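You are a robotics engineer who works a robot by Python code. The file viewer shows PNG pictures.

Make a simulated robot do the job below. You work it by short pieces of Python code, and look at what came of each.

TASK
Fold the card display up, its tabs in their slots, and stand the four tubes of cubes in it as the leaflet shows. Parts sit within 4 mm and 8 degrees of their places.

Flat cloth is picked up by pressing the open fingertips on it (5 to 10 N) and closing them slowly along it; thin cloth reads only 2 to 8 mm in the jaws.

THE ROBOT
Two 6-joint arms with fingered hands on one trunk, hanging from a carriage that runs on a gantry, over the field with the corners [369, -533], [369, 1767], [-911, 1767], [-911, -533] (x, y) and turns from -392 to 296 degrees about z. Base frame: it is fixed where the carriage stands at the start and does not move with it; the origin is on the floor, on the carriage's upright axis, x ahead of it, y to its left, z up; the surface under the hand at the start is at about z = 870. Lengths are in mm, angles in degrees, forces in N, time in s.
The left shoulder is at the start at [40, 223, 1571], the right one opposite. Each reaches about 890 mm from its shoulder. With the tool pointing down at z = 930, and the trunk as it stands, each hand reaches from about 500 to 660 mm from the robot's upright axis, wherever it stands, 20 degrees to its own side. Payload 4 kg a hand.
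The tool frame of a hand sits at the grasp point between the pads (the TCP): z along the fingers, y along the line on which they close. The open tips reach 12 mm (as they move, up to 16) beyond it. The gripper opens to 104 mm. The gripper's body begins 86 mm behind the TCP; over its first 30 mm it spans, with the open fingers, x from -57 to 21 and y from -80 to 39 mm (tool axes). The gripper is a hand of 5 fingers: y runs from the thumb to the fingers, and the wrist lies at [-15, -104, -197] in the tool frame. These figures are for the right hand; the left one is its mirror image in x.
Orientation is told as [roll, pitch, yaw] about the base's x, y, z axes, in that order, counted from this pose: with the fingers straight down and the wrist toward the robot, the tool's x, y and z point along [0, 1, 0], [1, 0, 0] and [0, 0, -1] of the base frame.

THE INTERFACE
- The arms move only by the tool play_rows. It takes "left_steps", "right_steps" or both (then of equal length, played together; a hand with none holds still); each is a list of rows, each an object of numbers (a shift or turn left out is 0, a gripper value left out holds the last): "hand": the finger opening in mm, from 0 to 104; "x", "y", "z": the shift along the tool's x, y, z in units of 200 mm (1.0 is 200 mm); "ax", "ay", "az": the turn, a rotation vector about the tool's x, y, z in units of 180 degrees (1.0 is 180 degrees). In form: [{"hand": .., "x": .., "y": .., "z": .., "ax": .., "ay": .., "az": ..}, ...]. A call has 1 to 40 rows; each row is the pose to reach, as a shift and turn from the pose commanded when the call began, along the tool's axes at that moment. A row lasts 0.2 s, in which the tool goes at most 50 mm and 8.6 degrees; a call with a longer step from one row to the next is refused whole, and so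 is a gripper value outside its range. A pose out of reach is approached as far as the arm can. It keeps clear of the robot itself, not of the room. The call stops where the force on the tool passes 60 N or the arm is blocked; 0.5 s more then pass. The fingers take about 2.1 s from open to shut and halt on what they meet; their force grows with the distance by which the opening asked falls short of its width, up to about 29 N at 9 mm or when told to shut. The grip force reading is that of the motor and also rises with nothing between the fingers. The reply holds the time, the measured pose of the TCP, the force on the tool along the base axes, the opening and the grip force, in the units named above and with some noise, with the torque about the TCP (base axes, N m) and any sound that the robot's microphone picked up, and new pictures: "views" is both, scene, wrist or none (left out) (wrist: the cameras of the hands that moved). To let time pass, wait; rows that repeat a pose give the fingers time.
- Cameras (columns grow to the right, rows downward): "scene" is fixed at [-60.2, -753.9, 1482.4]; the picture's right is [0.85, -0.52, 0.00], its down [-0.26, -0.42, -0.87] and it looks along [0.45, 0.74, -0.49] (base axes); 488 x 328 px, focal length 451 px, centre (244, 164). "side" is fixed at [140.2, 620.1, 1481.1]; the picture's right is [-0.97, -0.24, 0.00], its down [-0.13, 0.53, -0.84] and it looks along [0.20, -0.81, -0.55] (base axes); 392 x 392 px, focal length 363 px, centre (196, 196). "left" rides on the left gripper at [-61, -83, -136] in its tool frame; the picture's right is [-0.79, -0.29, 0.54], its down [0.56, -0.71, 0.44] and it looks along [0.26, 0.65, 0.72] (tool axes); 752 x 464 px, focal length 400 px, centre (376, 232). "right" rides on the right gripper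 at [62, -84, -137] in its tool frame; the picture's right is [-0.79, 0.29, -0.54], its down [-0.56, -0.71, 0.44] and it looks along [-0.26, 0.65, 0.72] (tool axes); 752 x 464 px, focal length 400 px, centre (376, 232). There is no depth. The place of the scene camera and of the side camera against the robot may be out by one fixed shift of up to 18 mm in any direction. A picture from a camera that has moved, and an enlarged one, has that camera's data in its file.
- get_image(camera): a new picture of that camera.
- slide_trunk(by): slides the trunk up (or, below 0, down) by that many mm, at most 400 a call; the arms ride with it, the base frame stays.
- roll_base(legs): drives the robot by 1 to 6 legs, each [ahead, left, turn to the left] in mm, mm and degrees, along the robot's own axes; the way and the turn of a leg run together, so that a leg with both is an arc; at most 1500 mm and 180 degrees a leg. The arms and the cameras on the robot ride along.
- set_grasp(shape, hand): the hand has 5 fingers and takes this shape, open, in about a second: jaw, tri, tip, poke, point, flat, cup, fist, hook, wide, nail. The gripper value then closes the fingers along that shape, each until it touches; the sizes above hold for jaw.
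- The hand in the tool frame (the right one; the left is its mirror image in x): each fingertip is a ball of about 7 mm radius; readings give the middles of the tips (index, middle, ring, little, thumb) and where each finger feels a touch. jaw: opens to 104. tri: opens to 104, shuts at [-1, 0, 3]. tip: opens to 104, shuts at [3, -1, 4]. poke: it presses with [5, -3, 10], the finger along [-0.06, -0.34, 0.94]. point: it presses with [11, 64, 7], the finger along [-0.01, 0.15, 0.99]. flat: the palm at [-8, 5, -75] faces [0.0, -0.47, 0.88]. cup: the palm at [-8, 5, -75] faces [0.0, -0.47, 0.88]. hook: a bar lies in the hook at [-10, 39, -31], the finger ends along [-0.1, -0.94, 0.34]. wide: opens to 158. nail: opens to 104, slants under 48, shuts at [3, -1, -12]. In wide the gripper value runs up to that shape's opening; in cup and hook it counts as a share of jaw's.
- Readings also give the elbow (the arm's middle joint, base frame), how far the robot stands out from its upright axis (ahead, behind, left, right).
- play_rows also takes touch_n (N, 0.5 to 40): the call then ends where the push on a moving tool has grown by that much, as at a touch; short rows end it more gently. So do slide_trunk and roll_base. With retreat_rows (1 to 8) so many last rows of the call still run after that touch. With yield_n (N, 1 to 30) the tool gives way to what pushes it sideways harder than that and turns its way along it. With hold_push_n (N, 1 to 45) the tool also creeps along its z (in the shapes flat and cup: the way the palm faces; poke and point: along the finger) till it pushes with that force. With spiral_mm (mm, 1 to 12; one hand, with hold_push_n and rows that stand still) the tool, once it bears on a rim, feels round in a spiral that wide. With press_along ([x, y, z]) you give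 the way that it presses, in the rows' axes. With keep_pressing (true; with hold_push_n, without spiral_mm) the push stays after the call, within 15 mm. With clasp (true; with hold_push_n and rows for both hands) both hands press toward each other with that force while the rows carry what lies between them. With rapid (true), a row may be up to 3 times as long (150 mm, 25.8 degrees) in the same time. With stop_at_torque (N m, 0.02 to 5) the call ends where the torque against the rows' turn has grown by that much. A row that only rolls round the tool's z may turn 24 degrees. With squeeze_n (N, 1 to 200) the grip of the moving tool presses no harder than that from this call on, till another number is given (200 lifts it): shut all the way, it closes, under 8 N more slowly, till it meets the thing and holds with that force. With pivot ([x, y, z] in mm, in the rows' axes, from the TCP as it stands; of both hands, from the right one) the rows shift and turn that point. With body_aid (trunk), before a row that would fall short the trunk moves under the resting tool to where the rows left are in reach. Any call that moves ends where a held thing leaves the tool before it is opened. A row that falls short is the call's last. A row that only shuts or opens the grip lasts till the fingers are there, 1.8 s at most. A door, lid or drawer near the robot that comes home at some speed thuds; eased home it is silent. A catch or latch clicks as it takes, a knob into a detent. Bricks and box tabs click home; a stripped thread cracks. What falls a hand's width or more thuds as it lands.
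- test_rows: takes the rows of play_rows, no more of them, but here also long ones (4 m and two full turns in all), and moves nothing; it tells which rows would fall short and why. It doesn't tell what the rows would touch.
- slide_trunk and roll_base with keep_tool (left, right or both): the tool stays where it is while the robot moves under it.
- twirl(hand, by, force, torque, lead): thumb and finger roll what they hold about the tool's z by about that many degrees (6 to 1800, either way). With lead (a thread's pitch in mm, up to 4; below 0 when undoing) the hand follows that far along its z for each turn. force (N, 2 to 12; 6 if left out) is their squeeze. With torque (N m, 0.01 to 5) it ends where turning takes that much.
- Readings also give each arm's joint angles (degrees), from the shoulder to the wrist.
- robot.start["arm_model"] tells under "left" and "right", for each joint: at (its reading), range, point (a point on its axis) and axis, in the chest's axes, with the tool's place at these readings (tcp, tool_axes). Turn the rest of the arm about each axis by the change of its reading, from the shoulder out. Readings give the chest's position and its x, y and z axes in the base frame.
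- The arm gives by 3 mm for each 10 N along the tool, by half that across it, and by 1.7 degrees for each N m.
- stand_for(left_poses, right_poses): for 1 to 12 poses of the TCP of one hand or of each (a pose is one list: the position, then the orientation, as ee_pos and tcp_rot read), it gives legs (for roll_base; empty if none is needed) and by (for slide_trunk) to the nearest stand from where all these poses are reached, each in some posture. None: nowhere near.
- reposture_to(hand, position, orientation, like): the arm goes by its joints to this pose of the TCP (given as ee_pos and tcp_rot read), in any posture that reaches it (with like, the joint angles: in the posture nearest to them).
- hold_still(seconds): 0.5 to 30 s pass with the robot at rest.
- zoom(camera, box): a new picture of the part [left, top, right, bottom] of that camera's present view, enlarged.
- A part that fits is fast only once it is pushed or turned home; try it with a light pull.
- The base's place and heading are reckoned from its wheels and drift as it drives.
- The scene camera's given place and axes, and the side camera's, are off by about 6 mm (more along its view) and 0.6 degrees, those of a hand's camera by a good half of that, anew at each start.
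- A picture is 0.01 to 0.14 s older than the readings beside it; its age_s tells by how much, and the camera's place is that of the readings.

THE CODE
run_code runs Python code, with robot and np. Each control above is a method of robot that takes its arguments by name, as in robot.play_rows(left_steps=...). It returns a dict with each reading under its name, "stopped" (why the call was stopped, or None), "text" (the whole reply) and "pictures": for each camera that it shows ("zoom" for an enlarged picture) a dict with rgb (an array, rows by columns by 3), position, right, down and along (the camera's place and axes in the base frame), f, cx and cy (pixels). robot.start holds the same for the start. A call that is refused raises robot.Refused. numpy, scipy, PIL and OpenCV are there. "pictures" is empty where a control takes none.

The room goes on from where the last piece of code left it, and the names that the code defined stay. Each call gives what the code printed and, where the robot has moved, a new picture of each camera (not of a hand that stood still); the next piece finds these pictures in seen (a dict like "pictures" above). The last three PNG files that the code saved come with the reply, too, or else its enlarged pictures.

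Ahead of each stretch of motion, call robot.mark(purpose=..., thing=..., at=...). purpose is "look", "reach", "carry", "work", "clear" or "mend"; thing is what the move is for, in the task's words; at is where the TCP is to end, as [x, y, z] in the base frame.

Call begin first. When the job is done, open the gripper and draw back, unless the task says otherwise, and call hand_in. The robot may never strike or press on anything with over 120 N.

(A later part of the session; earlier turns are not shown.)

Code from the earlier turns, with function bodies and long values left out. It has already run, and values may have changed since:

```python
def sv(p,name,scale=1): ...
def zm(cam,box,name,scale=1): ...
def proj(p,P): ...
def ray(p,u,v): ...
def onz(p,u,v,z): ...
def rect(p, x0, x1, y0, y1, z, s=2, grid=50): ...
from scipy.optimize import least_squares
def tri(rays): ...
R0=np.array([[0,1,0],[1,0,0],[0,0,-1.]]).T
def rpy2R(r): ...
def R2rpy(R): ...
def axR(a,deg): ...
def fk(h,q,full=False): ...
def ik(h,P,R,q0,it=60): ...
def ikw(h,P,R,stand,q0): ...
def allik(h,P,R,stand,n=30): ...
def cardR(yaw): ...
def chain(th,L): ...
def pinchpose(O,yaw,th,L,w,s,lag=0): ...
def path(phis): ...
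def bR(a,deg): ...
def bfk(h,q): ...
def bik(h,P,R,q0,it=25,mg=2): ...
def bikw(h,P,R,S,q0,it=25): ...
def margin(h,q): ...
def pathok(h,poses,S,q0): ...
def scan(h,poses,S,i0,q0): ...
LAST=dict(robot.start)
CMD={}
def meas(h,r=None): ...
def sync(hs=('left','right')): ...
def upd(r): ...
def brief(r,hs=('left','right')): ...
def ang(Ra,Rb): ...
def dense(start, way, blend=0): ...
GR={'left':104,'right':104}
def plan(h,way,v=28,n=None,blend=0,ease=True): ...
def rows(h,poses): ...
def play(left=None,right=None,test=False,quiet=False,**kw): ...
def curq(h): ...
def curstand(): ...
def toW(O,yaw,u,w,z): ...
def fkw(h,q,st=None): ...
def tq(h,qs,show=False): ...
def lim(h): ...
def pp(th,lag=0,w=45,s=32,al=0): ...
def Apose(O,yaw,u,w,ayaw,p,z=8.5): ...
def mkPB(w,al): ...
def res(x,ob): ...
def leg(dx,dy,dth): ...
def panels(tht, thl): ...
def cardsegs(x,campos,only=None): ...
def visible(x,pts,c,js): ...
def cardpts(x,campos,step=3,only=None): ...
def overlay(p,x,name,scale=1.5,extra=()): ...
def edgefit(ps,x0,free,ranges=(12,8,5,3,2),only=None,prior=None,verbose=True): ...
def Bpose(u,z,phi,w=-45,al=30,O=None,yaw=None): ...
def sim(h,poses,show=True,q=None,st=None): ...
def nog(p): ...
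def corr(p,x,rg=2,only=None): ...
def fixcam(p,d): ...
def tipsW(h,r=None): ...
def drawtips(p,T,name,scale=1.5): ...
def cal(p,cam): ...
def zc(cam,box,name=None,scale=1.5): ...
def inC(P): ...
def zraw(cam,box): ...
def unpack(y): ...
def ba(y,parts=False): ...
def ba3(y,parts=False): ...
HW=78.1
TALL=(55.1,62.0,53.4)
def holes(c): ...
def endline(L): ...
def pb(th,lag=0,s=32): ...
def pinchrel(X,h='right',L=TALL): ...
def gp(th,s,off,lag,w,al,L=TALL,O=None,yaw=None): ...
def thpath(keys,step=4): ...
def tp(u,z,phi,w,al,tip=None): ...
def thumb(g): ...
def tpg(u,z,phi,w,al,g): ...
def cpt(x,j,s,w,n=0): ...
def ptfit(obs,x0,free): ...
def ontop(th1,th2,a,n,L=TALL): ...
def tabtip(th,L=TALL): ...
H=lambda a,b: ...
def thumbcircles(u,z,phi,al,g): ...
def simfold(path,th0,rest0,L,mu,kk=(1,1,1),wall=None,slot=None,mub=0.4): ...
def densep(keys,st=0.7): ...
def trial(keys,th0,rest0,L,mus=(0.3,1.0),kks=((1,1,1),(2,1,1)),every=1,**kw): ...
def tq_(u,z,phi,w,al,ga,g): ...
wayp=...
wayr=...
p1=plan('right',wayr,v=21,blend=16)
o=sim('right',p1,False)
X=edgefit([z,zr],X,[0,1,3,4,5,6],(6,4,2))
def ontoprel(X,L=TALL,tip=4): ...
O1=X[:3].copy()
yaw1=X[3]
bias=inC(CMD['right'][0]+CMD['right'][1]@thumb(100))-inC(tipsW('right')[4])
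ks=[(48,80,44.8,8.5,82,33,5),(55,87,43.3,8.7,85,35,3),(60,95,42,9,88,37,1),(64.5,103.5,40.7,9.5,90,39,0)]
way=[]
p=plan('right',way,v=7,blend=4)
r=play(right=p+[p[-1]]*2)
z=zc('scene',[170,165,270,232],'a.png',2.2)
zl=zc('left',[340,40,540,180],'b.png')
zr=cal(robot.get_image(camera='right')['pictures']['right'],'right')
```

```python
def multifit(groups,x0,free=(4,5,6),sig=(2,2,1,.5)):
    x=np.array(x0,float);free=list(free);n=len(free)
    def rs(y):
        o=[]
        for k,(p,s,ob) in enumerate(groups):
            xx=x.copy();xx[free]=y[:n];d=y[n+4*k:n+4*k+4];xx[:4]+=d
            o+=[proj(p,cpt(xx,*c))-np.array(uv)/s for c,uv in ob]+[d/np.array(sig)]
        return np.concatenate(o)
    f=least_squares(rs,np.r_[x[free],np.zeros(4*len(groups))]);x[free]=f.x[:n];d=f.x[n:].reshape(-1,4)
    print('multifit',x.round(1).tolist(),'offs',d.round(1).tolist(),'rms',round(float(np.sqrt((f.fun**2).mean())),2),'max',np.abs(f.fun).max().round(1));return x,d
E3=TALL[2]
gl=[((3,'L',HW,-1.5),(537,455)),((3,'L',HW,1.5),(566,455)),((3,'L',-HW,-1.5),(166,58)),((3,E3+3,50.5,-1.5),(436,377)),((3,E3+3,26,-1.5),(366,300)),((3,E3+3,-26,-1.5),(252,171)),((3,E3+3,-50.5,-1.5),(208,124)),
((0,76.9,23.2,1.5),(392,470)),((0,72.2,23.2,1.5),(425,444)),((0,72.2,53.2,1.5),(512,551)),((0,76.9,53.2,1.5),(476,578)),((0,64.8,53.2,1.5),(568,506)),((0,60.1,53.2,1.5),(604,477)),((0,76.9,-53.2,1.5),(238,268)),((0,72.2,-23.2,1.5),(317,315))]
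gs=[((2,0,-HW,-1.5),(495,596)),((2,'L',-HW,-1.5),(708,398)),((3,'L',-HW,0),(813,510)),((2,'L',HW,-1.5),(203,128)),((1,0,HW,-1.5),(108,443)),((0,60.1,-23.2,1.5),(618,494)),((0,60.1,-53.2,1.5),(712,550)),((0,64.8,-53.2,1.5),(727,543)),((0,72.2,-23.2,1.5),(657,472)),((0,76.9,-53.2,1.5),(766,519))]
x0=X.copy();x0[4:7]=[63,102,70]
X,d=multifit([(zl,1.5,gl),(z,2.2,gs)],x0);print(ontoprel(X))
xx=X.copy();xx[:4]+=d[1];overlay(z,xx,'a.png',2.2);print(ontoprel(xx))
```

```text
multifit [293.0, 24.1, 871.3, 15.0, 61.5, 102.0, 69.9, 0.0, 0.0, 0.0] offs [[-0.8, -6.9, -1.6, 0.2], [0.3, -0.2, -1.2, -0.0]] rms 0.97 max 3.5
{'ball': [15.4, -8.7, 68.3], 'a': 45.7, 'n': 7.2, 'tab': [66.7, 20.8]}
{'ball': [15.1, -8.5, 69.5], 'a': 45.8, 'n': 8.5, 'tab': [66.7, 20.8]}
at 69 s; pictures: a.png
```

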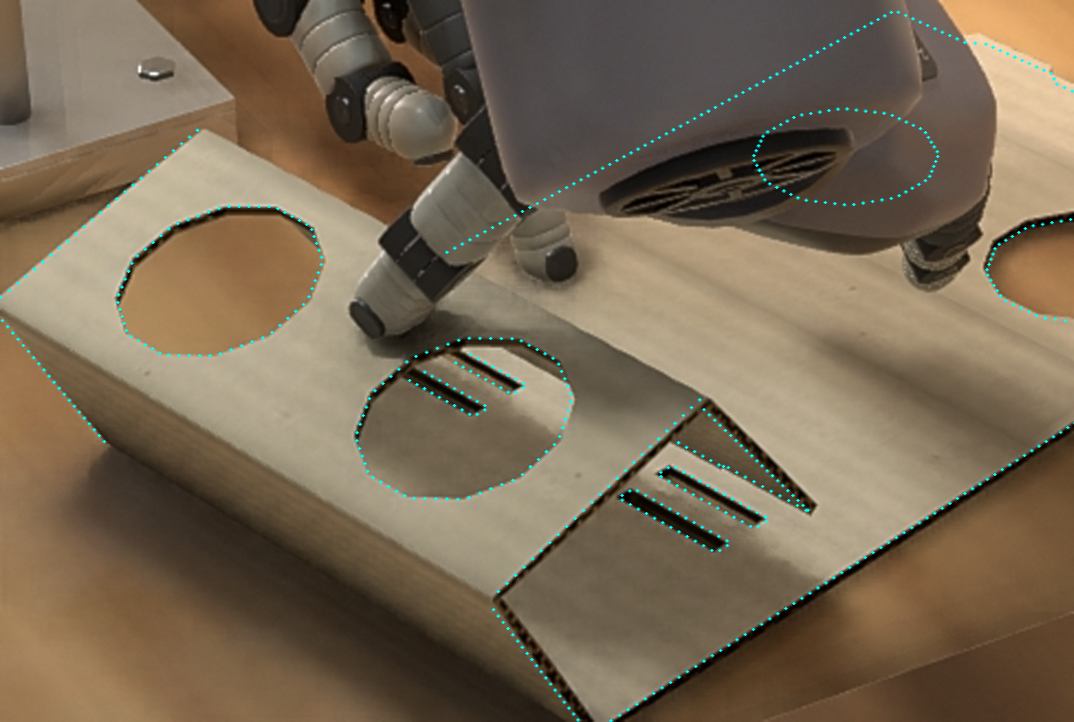

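```python
from scipy.optimize import fsolve
def th_for_tab(u,zz,th3,L=TALL,g=(68,110)): return fsolve(lambda t:tabtip((t[0],t[1],th3),L)-[u,zz],g)
def shiftB(du,dz,dw=0,Rn=None):
    P_,R_=CMD['right'];return P_+cardR(yaw1)@np.array([du,dw,dz]),R_,GR['right']
b0=ontop(X[4],X[5],45.8,8.5);way=[]
for u,zz in ((64.2,10),(62.2,2.5),(61.8,-0.8)):
    t=th_for_tab(u,zz,70);dpsi=t.sum()-X[4]-X[5];q=ontop(*t,45.8-7.5*np.radians(dpsi),8.7)-b0;print(t,q);way.append(shiftB(*q))
p=plan('right',way,v=2.5,blend=1)
r=play(right=p+[p[-1]]*2)
z=zc('scene',[170,165,270,232],'a.png',2.2);zl=zc('left',[340,40,540,180],'b.png')
```

```text
[ 63.6 107.2] [ 3.2 -4.5]
[ 66.3 110.2] [ 6.2 -7.8]
[ 68.7 110.7] [ 8.4 -9.1]
right off target [-2.3 -0.6  0.7] 0.7
t 74.0 stopped: None
  right [371.2, 34.4, 932.5] [38.7, 0.6, 15.1] F [-1.4, -0.4, 3.8] M [-0.04, 0.22, -0.03] w 91.9 gf 0.1 q [-9.7, -4.6, 0.0, 92.8, 44.4, -61.4, -21.1]
  | left_mean force: [0.8, -0.24, 8.18]
  | left_still pressing with: 8
  | left_touch: [[-12.0, 62.6, 3.6], -, -, -, -]
  | right_mean force: [-1.86, 0.24, 3.57]
  | right_touch: [-, -, -, -, [-5.2, -61.9, 7.8]]
  | right joints allow a turn about the tool's z of: [20.0, -100.0]
  | robot x, y, heading: [11.6, 129.3, -3.1]
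  | chest position: [10.8, 130.2, 1535.9]
at 76 s; pictures: scene, right, side, a.png, b.png
```

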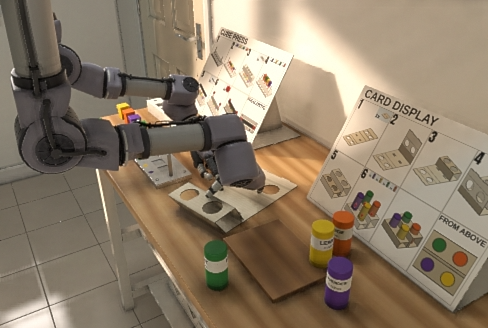

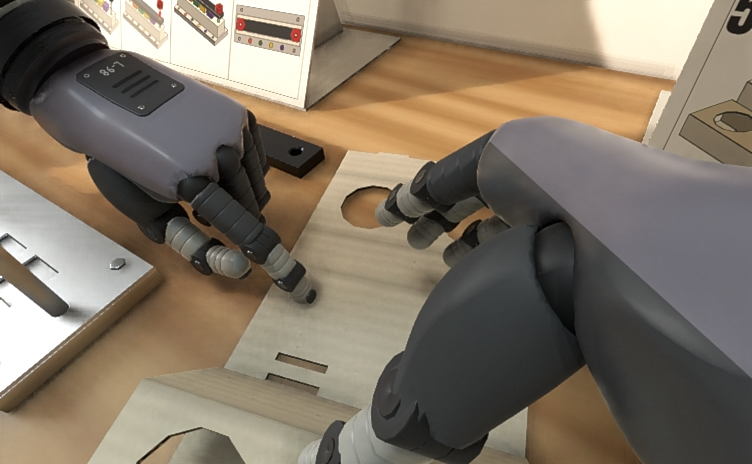

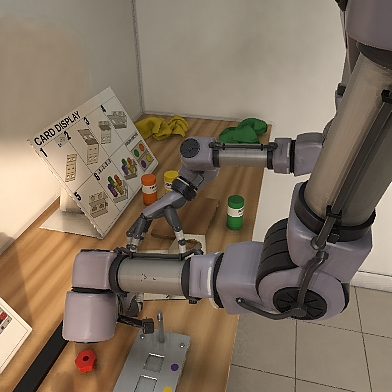

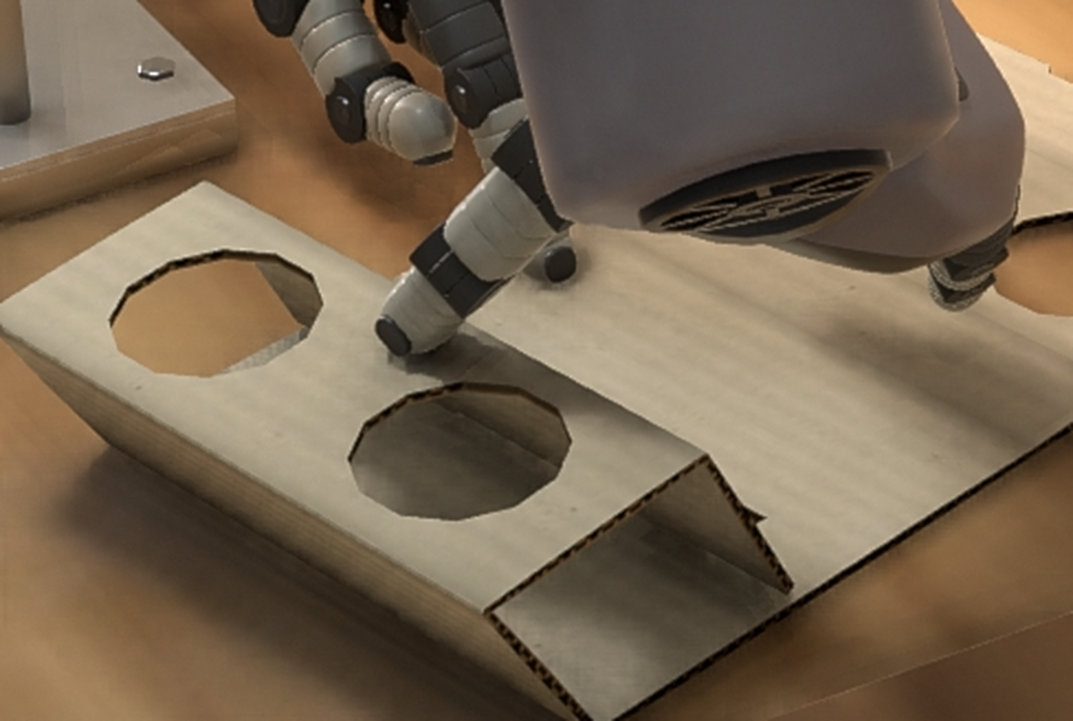

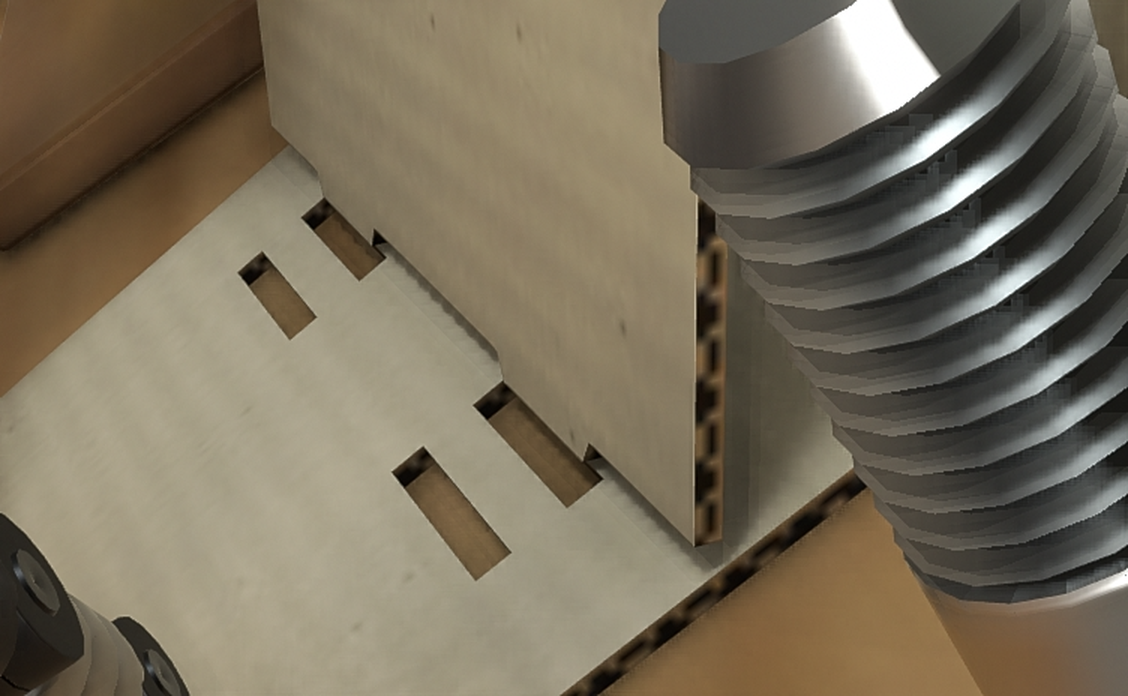

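```python
SLL=[((0,76.9,23.2,1.5),(391,473)),((0,72.2,23.2,1.5),(424,446)),((0,72.2,53.2,1.5),(511,552)),((0,76.9,53.2,1.5),(475,580)),((0,64.8,53.2,1.5),(567,507)),((0,60.1,53.2,1.5),(602,479)),((0,76.9,-53.2,1.5),(237,272)),((0,72.2,-23.2,1.5),(316,317)),((0,64.8,23.2,1.5),(473,405))]
gl=[((3,'L',HW,-1.5),(695,546)),((3,'L',HW,1.5),(722,540)),((3,'L',-HW,-1.5),(272,126)),((3,E3+3,50.5,-1.5),(583,462)),((3,E3+3,26,-1.5),(502,378)),((3,E3+3,-26,-1.5),(373,247))]+SLL
gs=[((2,0,-HW,-1.5),(486,611)),((2,'L',-HW,-1.5),(707,453)),((3,'L',-HW,0),(791,588)),((2,'L',HW,-1.5),(206,180)),((1,0,HW,-1.5),(108,443)),((0,76.9,-53.2,1.5),(766,519))]
X,d=multifit([(zl,1.5,gl),(z,2.2,gs)],X)
xx=X.copy();xx[:4]+=d[1];print(ontoprel(xx))
```

```text
multifit [293.0, 24.1, 871.3, 15.0, 57.7, 117.4, 66.5, 0.0, 0.0, 0.0] offs [[0.2, -5.5, -1.3, 0.3], [0.3, -0.7, -0.7, 0.1]] rms 0.88 max 2.8
{'ball': [22.5, -8.1, 61.2], 'a': 52.9, 'n': 10.2, 'tab': [59.1, 2.2]}
at 76 s; pictures: none, as the robot has not moved
```

```python
print(LAST['right_fingertips'],LAST['right_touch'])
a=zc('scene',[195,180,235,207],'a.png',2.2);b=zc('side',[165,225,205,265],'b.png',2.2);c=zc('right',[260,380,400,464],'c.png')
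```

```text
[[11.0, 56.3, 3.5], [-9.9, 57.0, 3.8], [-31.3, 56.7, 0.3], [-53.9, 52.0, -18.0], [0.4, -55.6, 2.0]] [None, None, None, None, [-5.2, -61.9, 7.8]]
at 80 s; pictures: a.png, b.png, c.png
```

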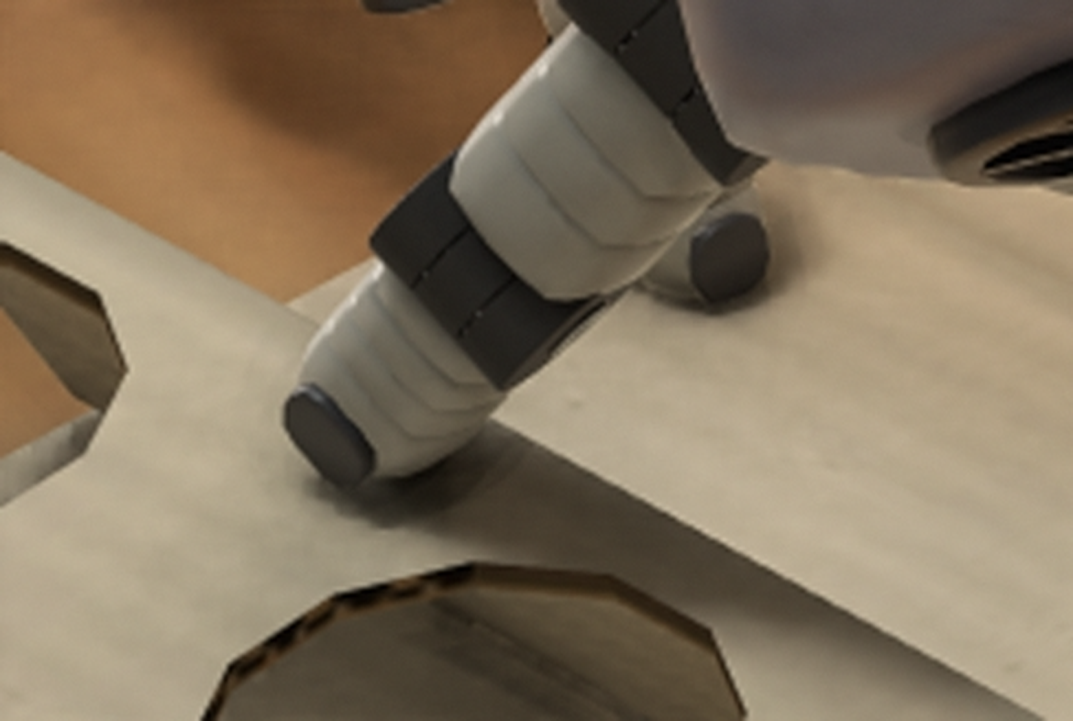

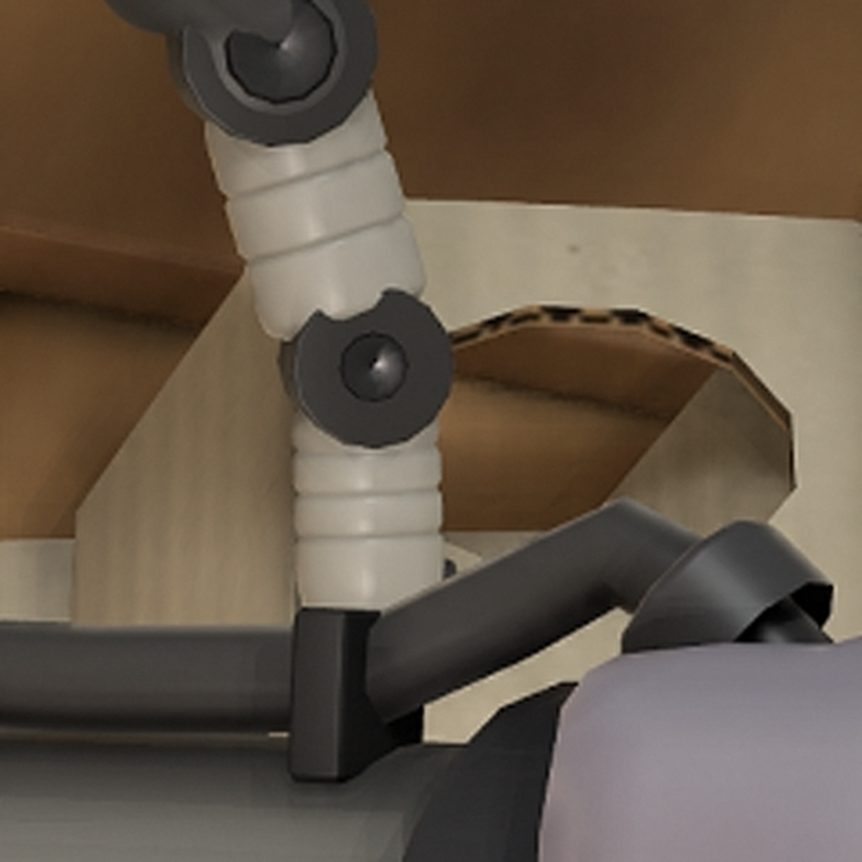

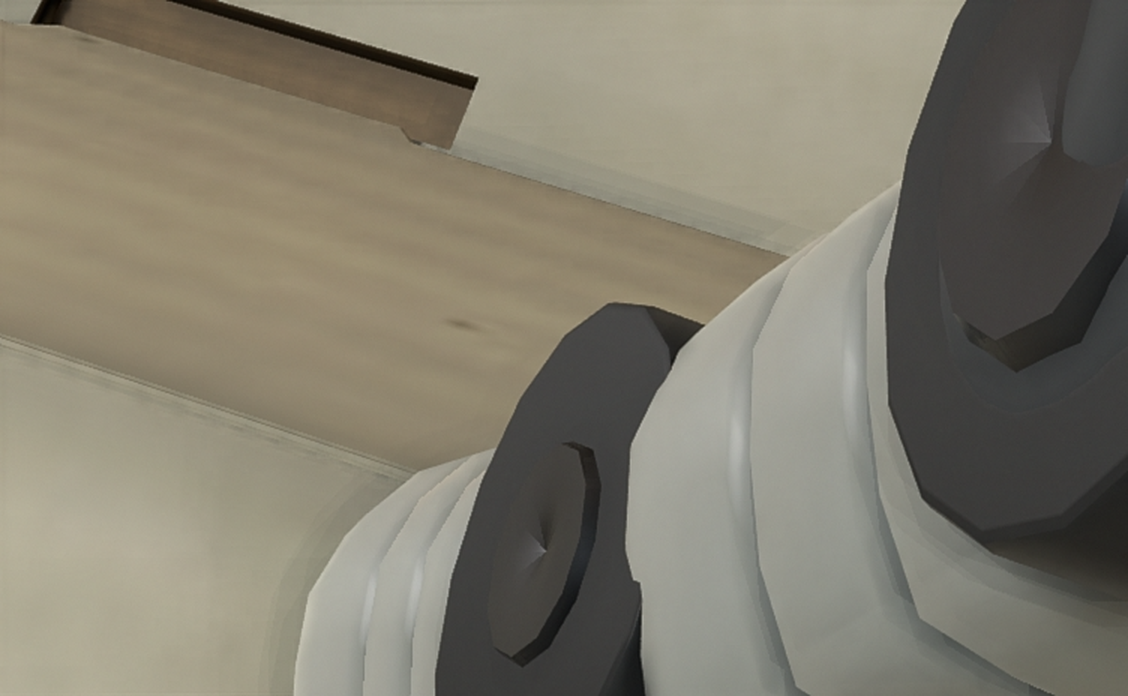

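```python
TT=np.array([0,-56.,2.]);c0=inC(CMD['right'][0]+CMD['right'][1]@TT);print(c0)
def tq2(u,z,phi,w,al,ga,tip=None):
    tip=TT if tip is None else tip
    R_=cardR(yaw1+ga)@axR([0,1,0],phi-90)@R0@axR([0,1,0],al);return toW(O1,yaw1,u,w,z)-R_@tip,R_,GR['right']
way=[tq2(c0[0]+0.3,c0[2]-0.6,99,c0[1],36,3),tq2(c0[0]+1.5,c0[2]-1.2,106,c0[1],33,5)]
way2=[tq2(c0[0]+5,c0[2]-1.0,106,c0[1],33,5),tq2(c0[0]+7,c0[2]-2.0,106,c0[1],33,5)]
p=plan('right',way,v=12,blend=0)
sv_=CMD['right'];CMD['right']=p[-1][:2];p+=plan('right',way2,v=1.2,ease=False);CMD['right']=sv_
o=sim('right',p,False);print(len(p),o[:,6].max(),o[:,1].min());P_,R_,_=p[-1];print([inC(P_+R_@np.array(t)) for t in LAST['right_fingertips']])
end=tq2(56,64,106,c0[1],33,5);sim('right',[end],q=o[-1,:6]);print([inC(end[0]+end[1]@np.array(t)) for t in LAST['right_fingertips']])
r=play(right=p+[p[-1]]*2);print(r['right_fingertips'])
z=zc('scene',[170,165,270,232],'a.png',2.2);zl=zc('left',[340,40,540,180],'b.png')
```

```text
[24.6 -9.  59. ]
15 2.452337866335712 -10.0
[array([139.5,  10.5,  30.6]), array([138.5,  -7. ,  19.2]), array([137.6, -27. ,  10.9]), array([136.4, -56.2,  15.1]), array([32. , -8.6, 57.1])]
[[  3 -10  81  24 -73 -13  11   4]]
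[array([164. ,  10.5,  37.6]), array([163. ,  -7. ,  26.2]), array([162. , -27. ,  17.9]), array([160.9, -56.2,  22.1]), array([56.4, -8.6, 64.1])]
right off target [-3.3  1.8  0.2] 0.3
t 85.7 stopped: None
  right [373.9, 42.9, 914.6] [32.9, 16.3, 20.1] F [-1.0, 0.4, 1.3] M [-0.02, 0.08, 0.01] w 91.2 gf 0.1 q [-1.1, -10.5, 0.0, 84.2, 24.5, -73.0, -14.4]
  | left_mean force: [0.33, 0.24, 8.54]
  | left_still pressing with: 8
  | left_touch: [[-12.7, 62.7, 3.7], -, -, -, -]
  | right_mean force: [-0.55, -0.37, 1.04]
  | right_touch: [-, -, -, -, [-4.5, -60.9, 7.9]]
  | right joints allow a turn about the tool's z of: [0.0, -70.0]
  | robot x, y, heading: [11.6, 129.3, -3.1]
  | chest position: [10.8, 130.3, 1535.9]
[[11.0, 56.3, 3.5], [-9.9, 57.0, 3.8], [-31.3, 56.7, 0.3], [-53.9, 52.0, -18.0], [1.2, -55.6, 2.0]]
at 88 s; pictures: scene, right, left, side, a.png, b.png
```

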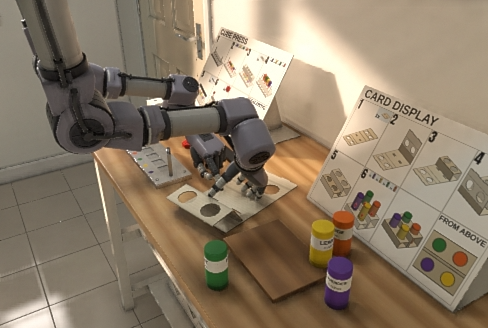

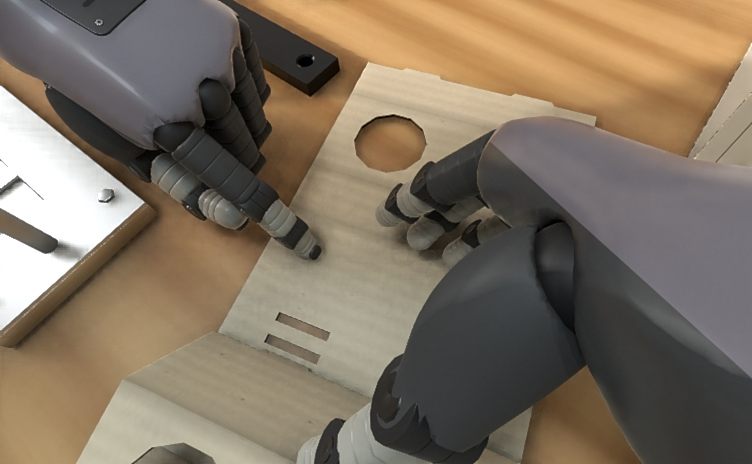

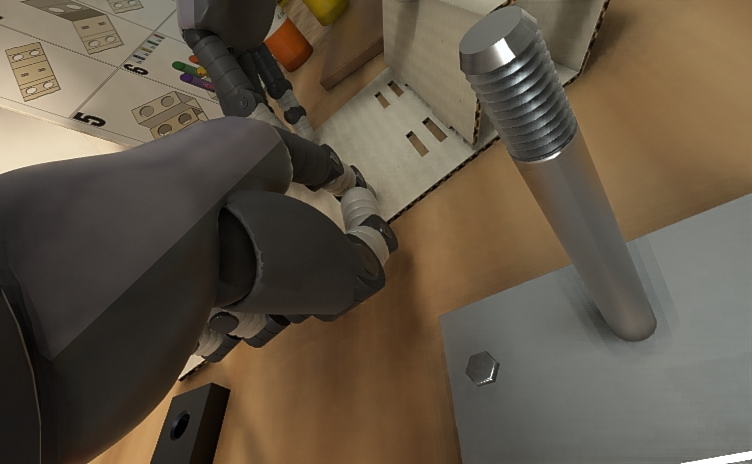

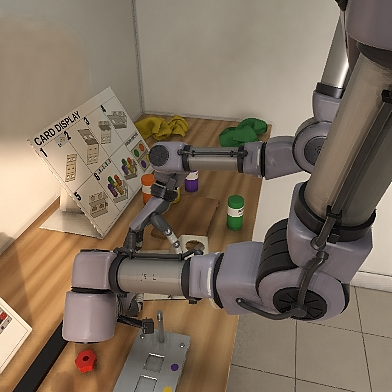

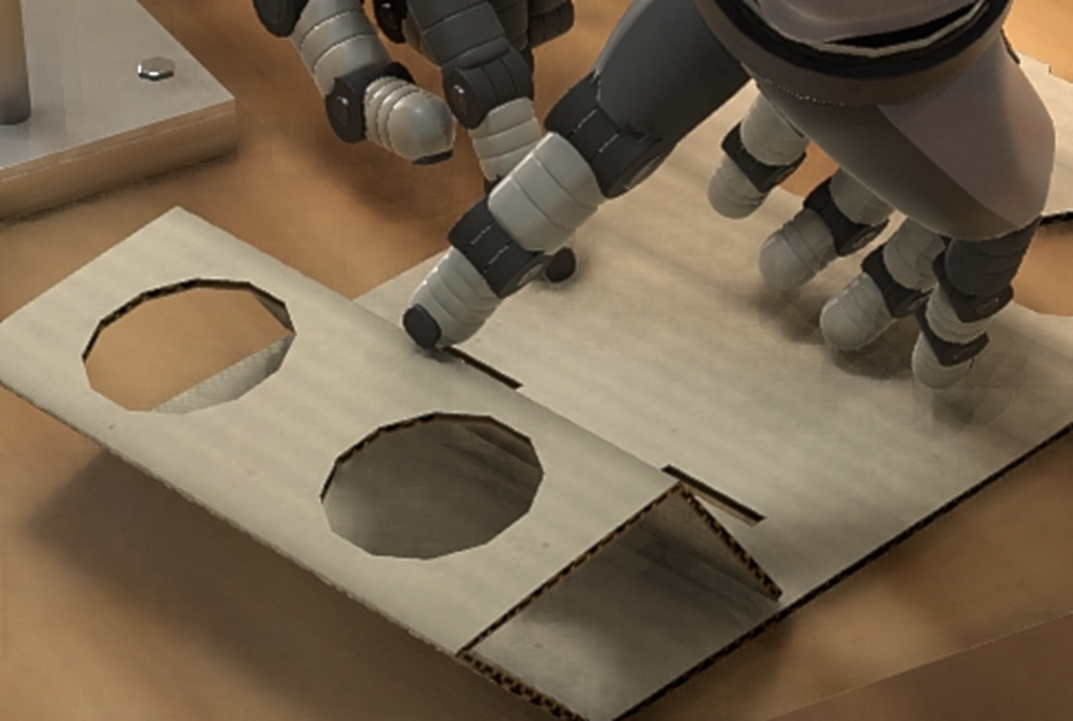

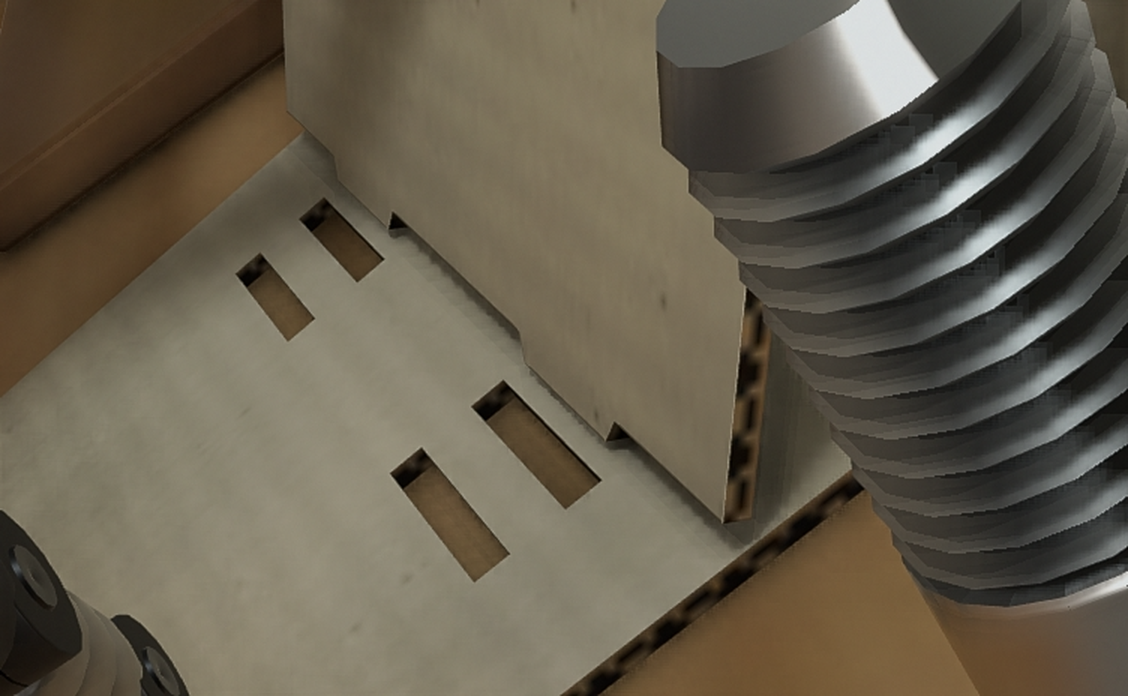

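```python
def fing(g): return np.array([-1,(g+14)/2.,4.])
def tf(u,z,phi,w,al,ga,g):
    R_=cardR(yaw1+ga)@axR([0,1,0],phi-90)@R0@axR([0,1,0],al);return toW(O1,yaw1,u,w,z)-R_@fing(g),R_,g
def showtips(ps):
    for P_,R_,g in ps:
        h=(g+14)/2;print([inC(P_+R_@np.array(t)).round(0).tolist() for t in ((8,h,4),(-10,h,4),(-28,h,0.5),(-49,h-3,-11),(0,-h,2.5))])
for al,ga in ((0,20),(5,18),(8,14)):
    ps=[tf(-80,80,46,0,al,ga,44),tf(-50,78,46,0,al,ga,44),tf(-20,82,48,0,al,ga,44),tf(10,72,50,0,al,ga,44),tf(25,61,52,0,al,ga,44),tf(46,63,54,0,al,ga,44)]
    print(al,ga);sim('right',ps,q=np.array([-40,5,106,86,-38,-89.]))
showtips(ps)
```

```text
0 20
[[ -40   13   92  134  -45 -138    0   49]
 [ -37   11   92  129  -43 -133    0    5]
 [ -36    9   97  118  -39 -123    0   11]
 [ -32    5   96  108  -37 -116    0   10]
 [ -29    3   95  101  -37 -111    0    7]
 [ -28    1   96   91  -36 -103    0   11]]
5 18
[[ -40   14   91  132  -46 -132    0   46]
 [ -36   12   92  127  -45 -128    0    5]
 [ -35    9   96  117  -41 -118    0   11]
 [ -31    6   95  107  -39 -111    0    9]
 [ -28    4   94  101  -39 -107    0    6]
 [ -27    2   96   91  -38  -99    0   10]]
8 14
[[ -40   13   91  134  -46 -132    0   48]
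 [ -37   11   91  129  -44 -128    0    5]
 [ -35    9   95  119  -40 -118    0   11]
 [ -31    6   95  109  -38 -110    0   10]
 [ -29    4   94  103  -37 -106    0    6]
 [ -27    1   95   92  -37  -97    0   11]]
[[-83.0, 8.0, 81.0], [-77.0, -8.0, 79.0], [-73.0, -26.0, 80.0], [-76.0, -50.0, 84.0], [-122.0, -10.0, 41.0]]
[[-53.0, 8.0, 79.0], [-47.0, -8.0, 77.0], [-43.0, -26.0, 78.0], [-46.0, -50.0, 82.0], [-92.0, -10.0, 39.0]]
[[-23.0, 8.0, 83.0], [-17.0, -8.0, 81.0], [-13.0, -26.0, 82.0], [-15.0, -50.0, 86.0], [-63.0, -10.0, 44.0]]
[[7.0, 8.0, 73.0], [13.0, -8.0, 71.0], [17.0, -26.0, 72.0], [15.0, -50.0, 76.0], [-34.0, -10.0, 36.0]]
[[22.0, 8.0, 62.0], [28.0, -8.0, 60.0], [32.0, -26.0, 61.0], [30.0, -50.0, 66.0], [-21.0, -11.0, 27.0]]
[[43.0, 8.0, 64.0], [49.0, -8.0, 62.0], [53.0, -26.0, 63.0], [51.0, -50.0, 68.0], [-1.0, -11.0, 30.0]]
at 88 s; pictures: none, as the robot has not moved
```

```python
TT=np.array([0,-56.,2.])
way=[tq2(22,72,100,-10,35,5),tq2(2,95,92,-12,35,6),tq2(-22,116,84,-14,33,8),tf(35,150,70,-12,24,12,72),tf(-45,140,56,-6,12,12,52),tf(-88,108,48,0,5,10,44),tf(-78,80,46,0,3,10,44)]
p=plan('right',way,v=19,blend=12);o=sim('right',p,False);print(len(p),o[:,6].max(),o[:,7].max(),o[:,1].min(),o[-1])
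t=play(right=p,test=True)
if 'every row' in t['text']:
    robot.mark(purpose='mend',thing='tall flap of the card display',at=[float(v) for v in p[-1][0]])
    r=play(right=p);print([inC(t) for t in tipsW('right')])
    z=zc('scene',[110,150,310,284],'a.png',2.2);zr=cal(robot.get_image(camera='right')['pictures']['right'],'right');sv(zr,'b.png',1.5)
```

```text
22 0.13684034563216502 17.98795268188266 -9.992489007352344 [ -42.    10.3   90.7  141.9  -42.  -143.2    0.1    1.3]
every row is in reach
right fingertips at the last pose, as now bent (base frame): [[228.0, 24.0, 971.0], [238.0, 6.0, 971.0], [245.0, -14.0, 973.0], [242.0, -42.0, 981.0], [159.0, -21.0, 895.0]]
right off target [-2.5  2.7  0.8] 0.3
t 95.0 stopped: None
  right [193.4, -2.7, 934.9] [2.6, -43.9, 25.3] F [0.4, -0.5, 0.6] M [-0.05, -0.01, -0.03] w 43.5 gf 0.1 q [-42.4, 10.2, 0.0, 91.1, 141.6, -42.0, -143.4]
  | left_still pressing with: 8
  | left_touch: [[-10.5, 61.5, 3.3], -, -, -, -]
  | right joints allow a turn about the tool's z of: [30.0, -120.0]
  | robot x, y, heading: [11.6, 129.3, -3.1]
  | chest position: [10.8, 130.4, 1535.9]
[array([-81.4,  11.9,  81.3]), array([-77.7,  -5.5,  81.3]), array([-76.2, -24.4,  83.7]), array([-79.5, -46. ,  90.9]), array([-122.1,   -2.5,   41.2])]
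at 95 s; pictures: scene, right, side, a.png, b.png
```

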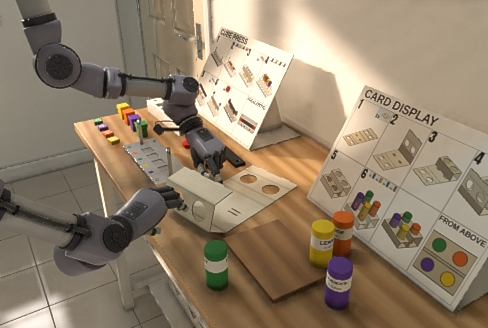

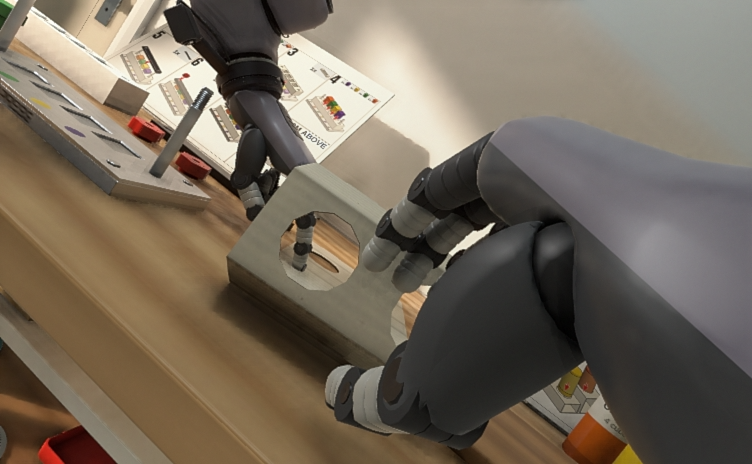

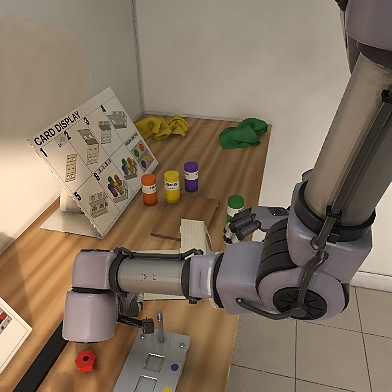

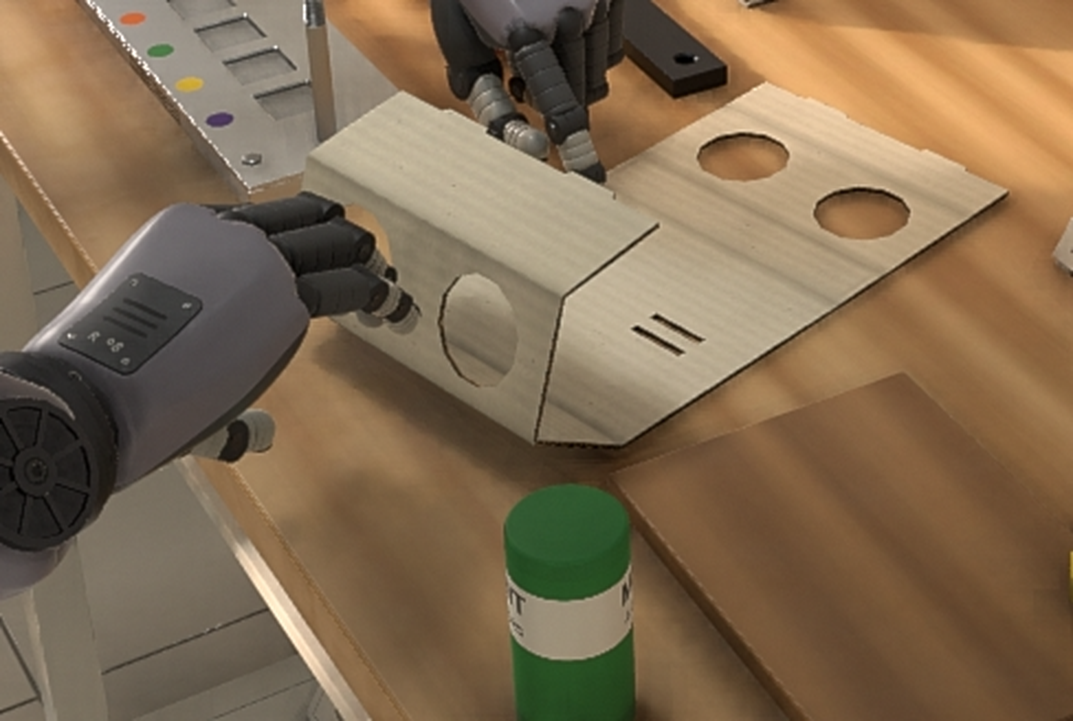

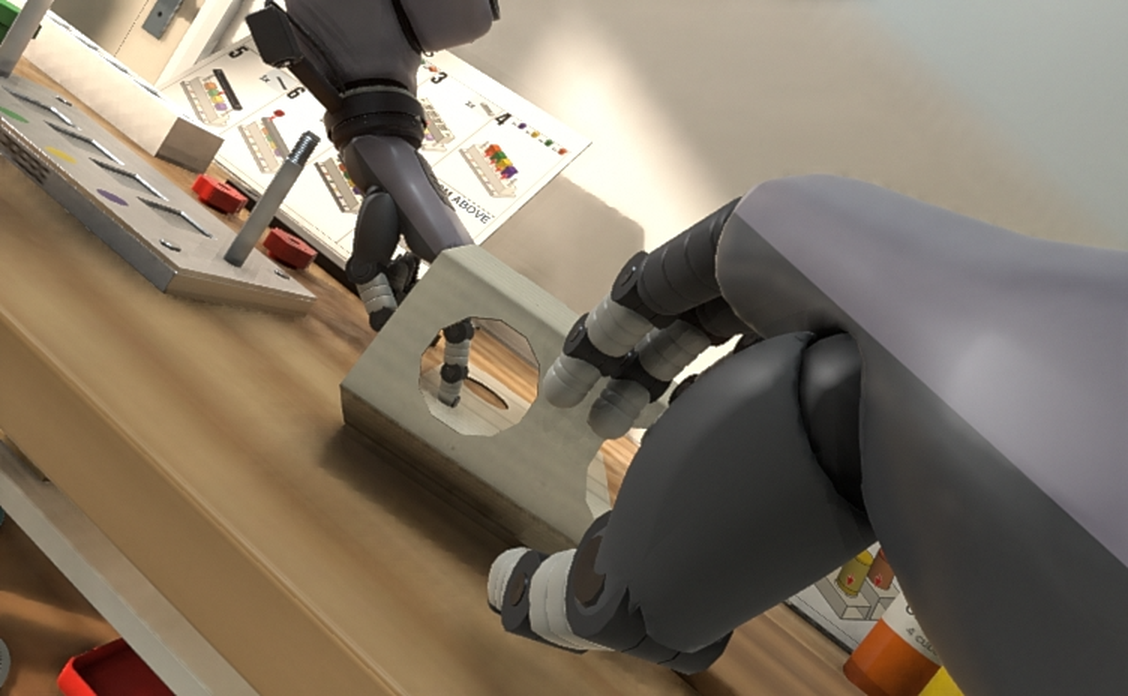

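```python
gs=[((1,0,-HW,0),(621,445)),((2,0,-HW,0),(537,442)),((3,0,-HW,0),(564,298)),((3,'L',-HW,0),(657,226)),((3,0,HW,-1.5),(308,157)),((3,'L',HW,-1.5),(401,91)),((6,'L',-HW,1.5),(1007,195)),((6,'L',HW,1.5),(769,83))]
gr=[((2,0,HW,-1.5),(340,384)),((2,'L',HW,-1.5),(444,251))]
x0=X.copy();x0[4:7]=[32,70,70]
X,d=multifit([(z,2.2,gs),(zr,1.5,gr)],x0);print(chain(X[4:7],TALL));overlay(zr,X,'a.png')
def handcircles(u,z,phi,al,g):
    # (u,z): finger tips; thumb and finger chains in the fold's plane
    e=np.array([-np.cos(np.radians(phi)),np.sin(np.radians(phi))]);m=np.array([e[1],-e[0]]);h=(g+14)/2;T=np.array([u,z])-h*m+4*e;out=[]
    for pts,rs in (([(h,4),(h+6,-14),(h*.75+21,-37),(28,-76)],[7.3,9,9.5,10]),([(-h,2.5),(-h+1,-18),(-h*.6-10,-45),(-25,-85)],[7.5,9,10.5,13])):
        pts=np.array(pts,float)
        for t in np.linspace(0,3,16):
            y=np.interp(t,range(4),pts[:,0]);zz=np.interp(t,range(4),pts[:,1]);out.append((*(T+y*m-zz*e),np.interp(t,range(4),rs)))
    return np.array(out)
thumbcircles=handcircles
def geo(th1,th2,a,phi,L=TALL,n=8.8):
    # finger at a on the top panel; opening for which the thumb touches the outer wall
    F=ontop(th1,th2,a,n,L);m=np.array([np.sin(np.radians(phi)),np.cos(np.radians(phi))]);no=np.array([-np.sin(np.radians(th1)),-np.cos(np.radians(th1))])
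    D=(F@no-9)/(m@no);return F.round(1),round(D-14,1),(F-D*m).round(1)
for t in ((50,90,42,48),(60,100,42,50),(68,108,42,52),(70,110,42,54),(80,100,42,54),(90,90,42,54)): print(t,geo(*t))
```

```text
multifit [293.0, 24.1, 871.3, 15.0, 31.7, 75.1, 64.3, 0.0, 0.0, 0.0] offs [[0.5, -0.3, -0.6, 0.3], [-0.3, -2.5, 0.8, 0.1]] rms 0.71 max 1.6
(array([[  0. ,   0. ],
       [-46.9,  29. ],
       [-28.9,  88.3],
       [ 23.9,  96.5]]), np.float64(171.14735912195152))
(50, 90, 42, 48) (array([-8.9, 75.9]), np.float64(37.0), array([-46.8,  41.8]))
(60, 100, 42, 50) (array([ 8.9, 70.4]), np.float64(38.7), array([-31.5,  36.5]))
(68, 108, 42, 52) (array([20.6, 62.8]), np.float64(39.7), array([-21.7,  29.7]))
(70, 110, 42, 54) (array([23.2, 60.6]), np.float64(39.6), array([-20.2,  29.1]))
(80, 100, 42, 54) (array([32.4, 63.1]), np.float64(43.7), array([-14.3,  29.1]))
(90, 90, 42, 54) (array([42. , 63.9]), np.float64(49.0), array([-9. , 26.8]))
at 95 s; pictures: a.png
```

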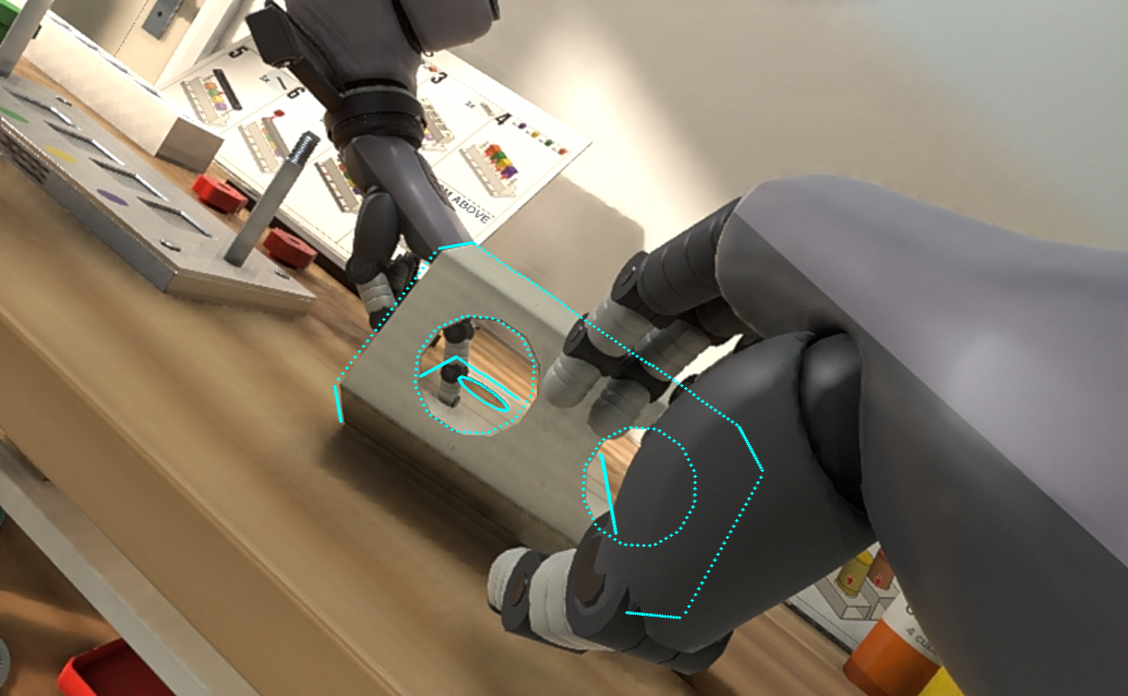

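```python
O1=X[:3].copy();O1[:2]+=[0.3,-1];yaw1=15.2
ks=[(31.7,75,50,46),(42,86,47.5,47),(52,98,45,49),(59,107,43,51),(62,111,42.3,52)]
keys=[(-70,80,46,3,42)]+[(*ontop(a,b,aa,8.8),ph,3,42) for a,b,aa,ph in ks]
print([tabtip((a,b,64)) for a,b,_,_ in ks])
keys2=keys+[(*ontop(65,115.5,42,8.8),53,3,42),(*ontop(77,103,41,8.3),57,3,42),(*ontop(90,90,40,8.3),62,3,42)]
trial(keys2,(31.7,75,64),(31.7,75,64),TALL,mus=(0.35,1.0),kks=((2,1,1),),slot=62.5)
```

```text
[array([26.6, 97.5]), array([52.4, 74. ]), array([66.5, 42.9]), array([68., 19.]), array([66.4,  8.9])]
mu 0.35 (2, 1, 1)
    [-41.  79.  46.] [31. 77. 65.] [27.  95.1] [0. 0.] []
    [-19.  80.  47.] [39. 89. 65.] [50.6 71.3] [ 0.4 -0.1] [(1, 50)]
    [ 1. 74. 49.] [50. 98. 65.] [64.8 42.9] [4.4 0.9] [(0, 55), (1, 0)]
    [11. 66. 51.] [ 56. 109.  65.] [65.6 21.7] [ 6.7 -3. ] [(0, 54), (1, 47)]
    [15. 63. 52.] [ 57. 113.  64.] [63.9 12.7] [ 6.6 -3.6] [(0, 53), (1, 48)]
    [19. 58. 53.] [ 58. 118.  64.] [60.5  1.5] [ 1.2 -1.2] [(0, 55), (1, 48)]
    [29. 62. 57.] [ 72. 106.  64.] [70.7  3.4] [1.9 0.7] [(0, 37), (1, 45)]
    [40. 63. 62.] [87. 93. 64.] [83.4  3.6] [2.8 0.6] [(0, 39), (1, 43)]
mu 1.0 (2, 1, 1)
    [-41.  79.  46.] [31. 77. 65.] [27.  95.1] [0. 0.] []
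    [-19.  80.  47.] [41. 86. 65.] [51.9 73. ] [0.4 0.1] [(1, 48)]
    [ 1. 74. 49.] [52. 98. 65.] [66.2 42.8] [ 1.  -0.3] [(1, 45)]
    [11. 66. 51.] [ 59. 107.  65.] [67.7 19.3] [ 1.3 -0.8] [(1, 43)]
    [15. 63. 52.] [ 61. 111.  64.] [65.7  9.7] [ 1.4 -1. ] [(1, 43)]
    [19. 58. 53.] [ 64. 115.  64.] [62.7 -0.5] [ 1.4 -1.4] [(1, 43)]
    [29. 62. 57.] [ 72. 107.  64.] [70.5  3.5] [1.3 3.4] [(0, 37), (1, 46)]
    [40. 63. 62.] [87. 93. 64.] [83.2  3.6] [2.8 3.2] [(0, 39), (1, 43)]
at 95 s; pictures: none, as the robot has not moved
```

```python
b=np.array([2.,-2.0,-0.8])
way=[tf(k[0]+b[0],k[1]+b[2],k[2],b[1],3,10,44) for k in keys[1:]]
p=plan('right',way,v=9,blend=4);o=sim('right',p,False);print(len(p),o[:,6].max(),o[:,7].max(),o[:,1].min())
robot.mark(purpose='work',thing='tall flap of the card display',at=[float(v) for v in p[-1][0]])
r=play(right=p+[p[-1]]*2);print([inC(t) for t in tipsW('right')])
z=zc('scene',[170,165,270,232],'a.png',2.2);zl=zc('left',[340,40,540,180],'b.png')
```

```text
13 0.15219528313664252 5.438672194259723 2.2231330314439957
right off target [-2.7  0.3 -0.8] 0.2
t 98.5 stopped: None
  right [284.3, 15.9, 917.6] [2.8, -37.9, 25.4] F [-1.1, -0.1, 1.8] M [0.0, -0.01, -0.02] w 44.2 gf 0.0 q [-32.8, 2.1, 0.0, 95.9, 108.2, -30.9, -115.3]
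  | left_mean force: [0.64, 0.01, 8.66]
  | left_still pressing with: 8
  | left_touch: [[-11.8, 61.7, 3.5], -, -, -, -]
  | right_mean force: [-0.41, -0.5, 1.18]
  | right_touch: [-, [-14.1, 28.8, 12.4], -, -, -]
  | right joints allow a turn about the tool's z of: [40.0, -110.0]
  | robot x, y, heading: [11.7, 129.3, -3.1]
  | chest position: [10.8, 130.3, 1535.9]
[array([12.8,  7.7, 61.5]), array([17.1, -9.5, 61.6]), array([ 18.2, -27.9,  63.5]), array([ 15.8, -50. ,  71.8]), array([-31.7,  -7.3,  26. ])]
at 98 s; pictures: scene, right, left, side, a.png, b.png
```

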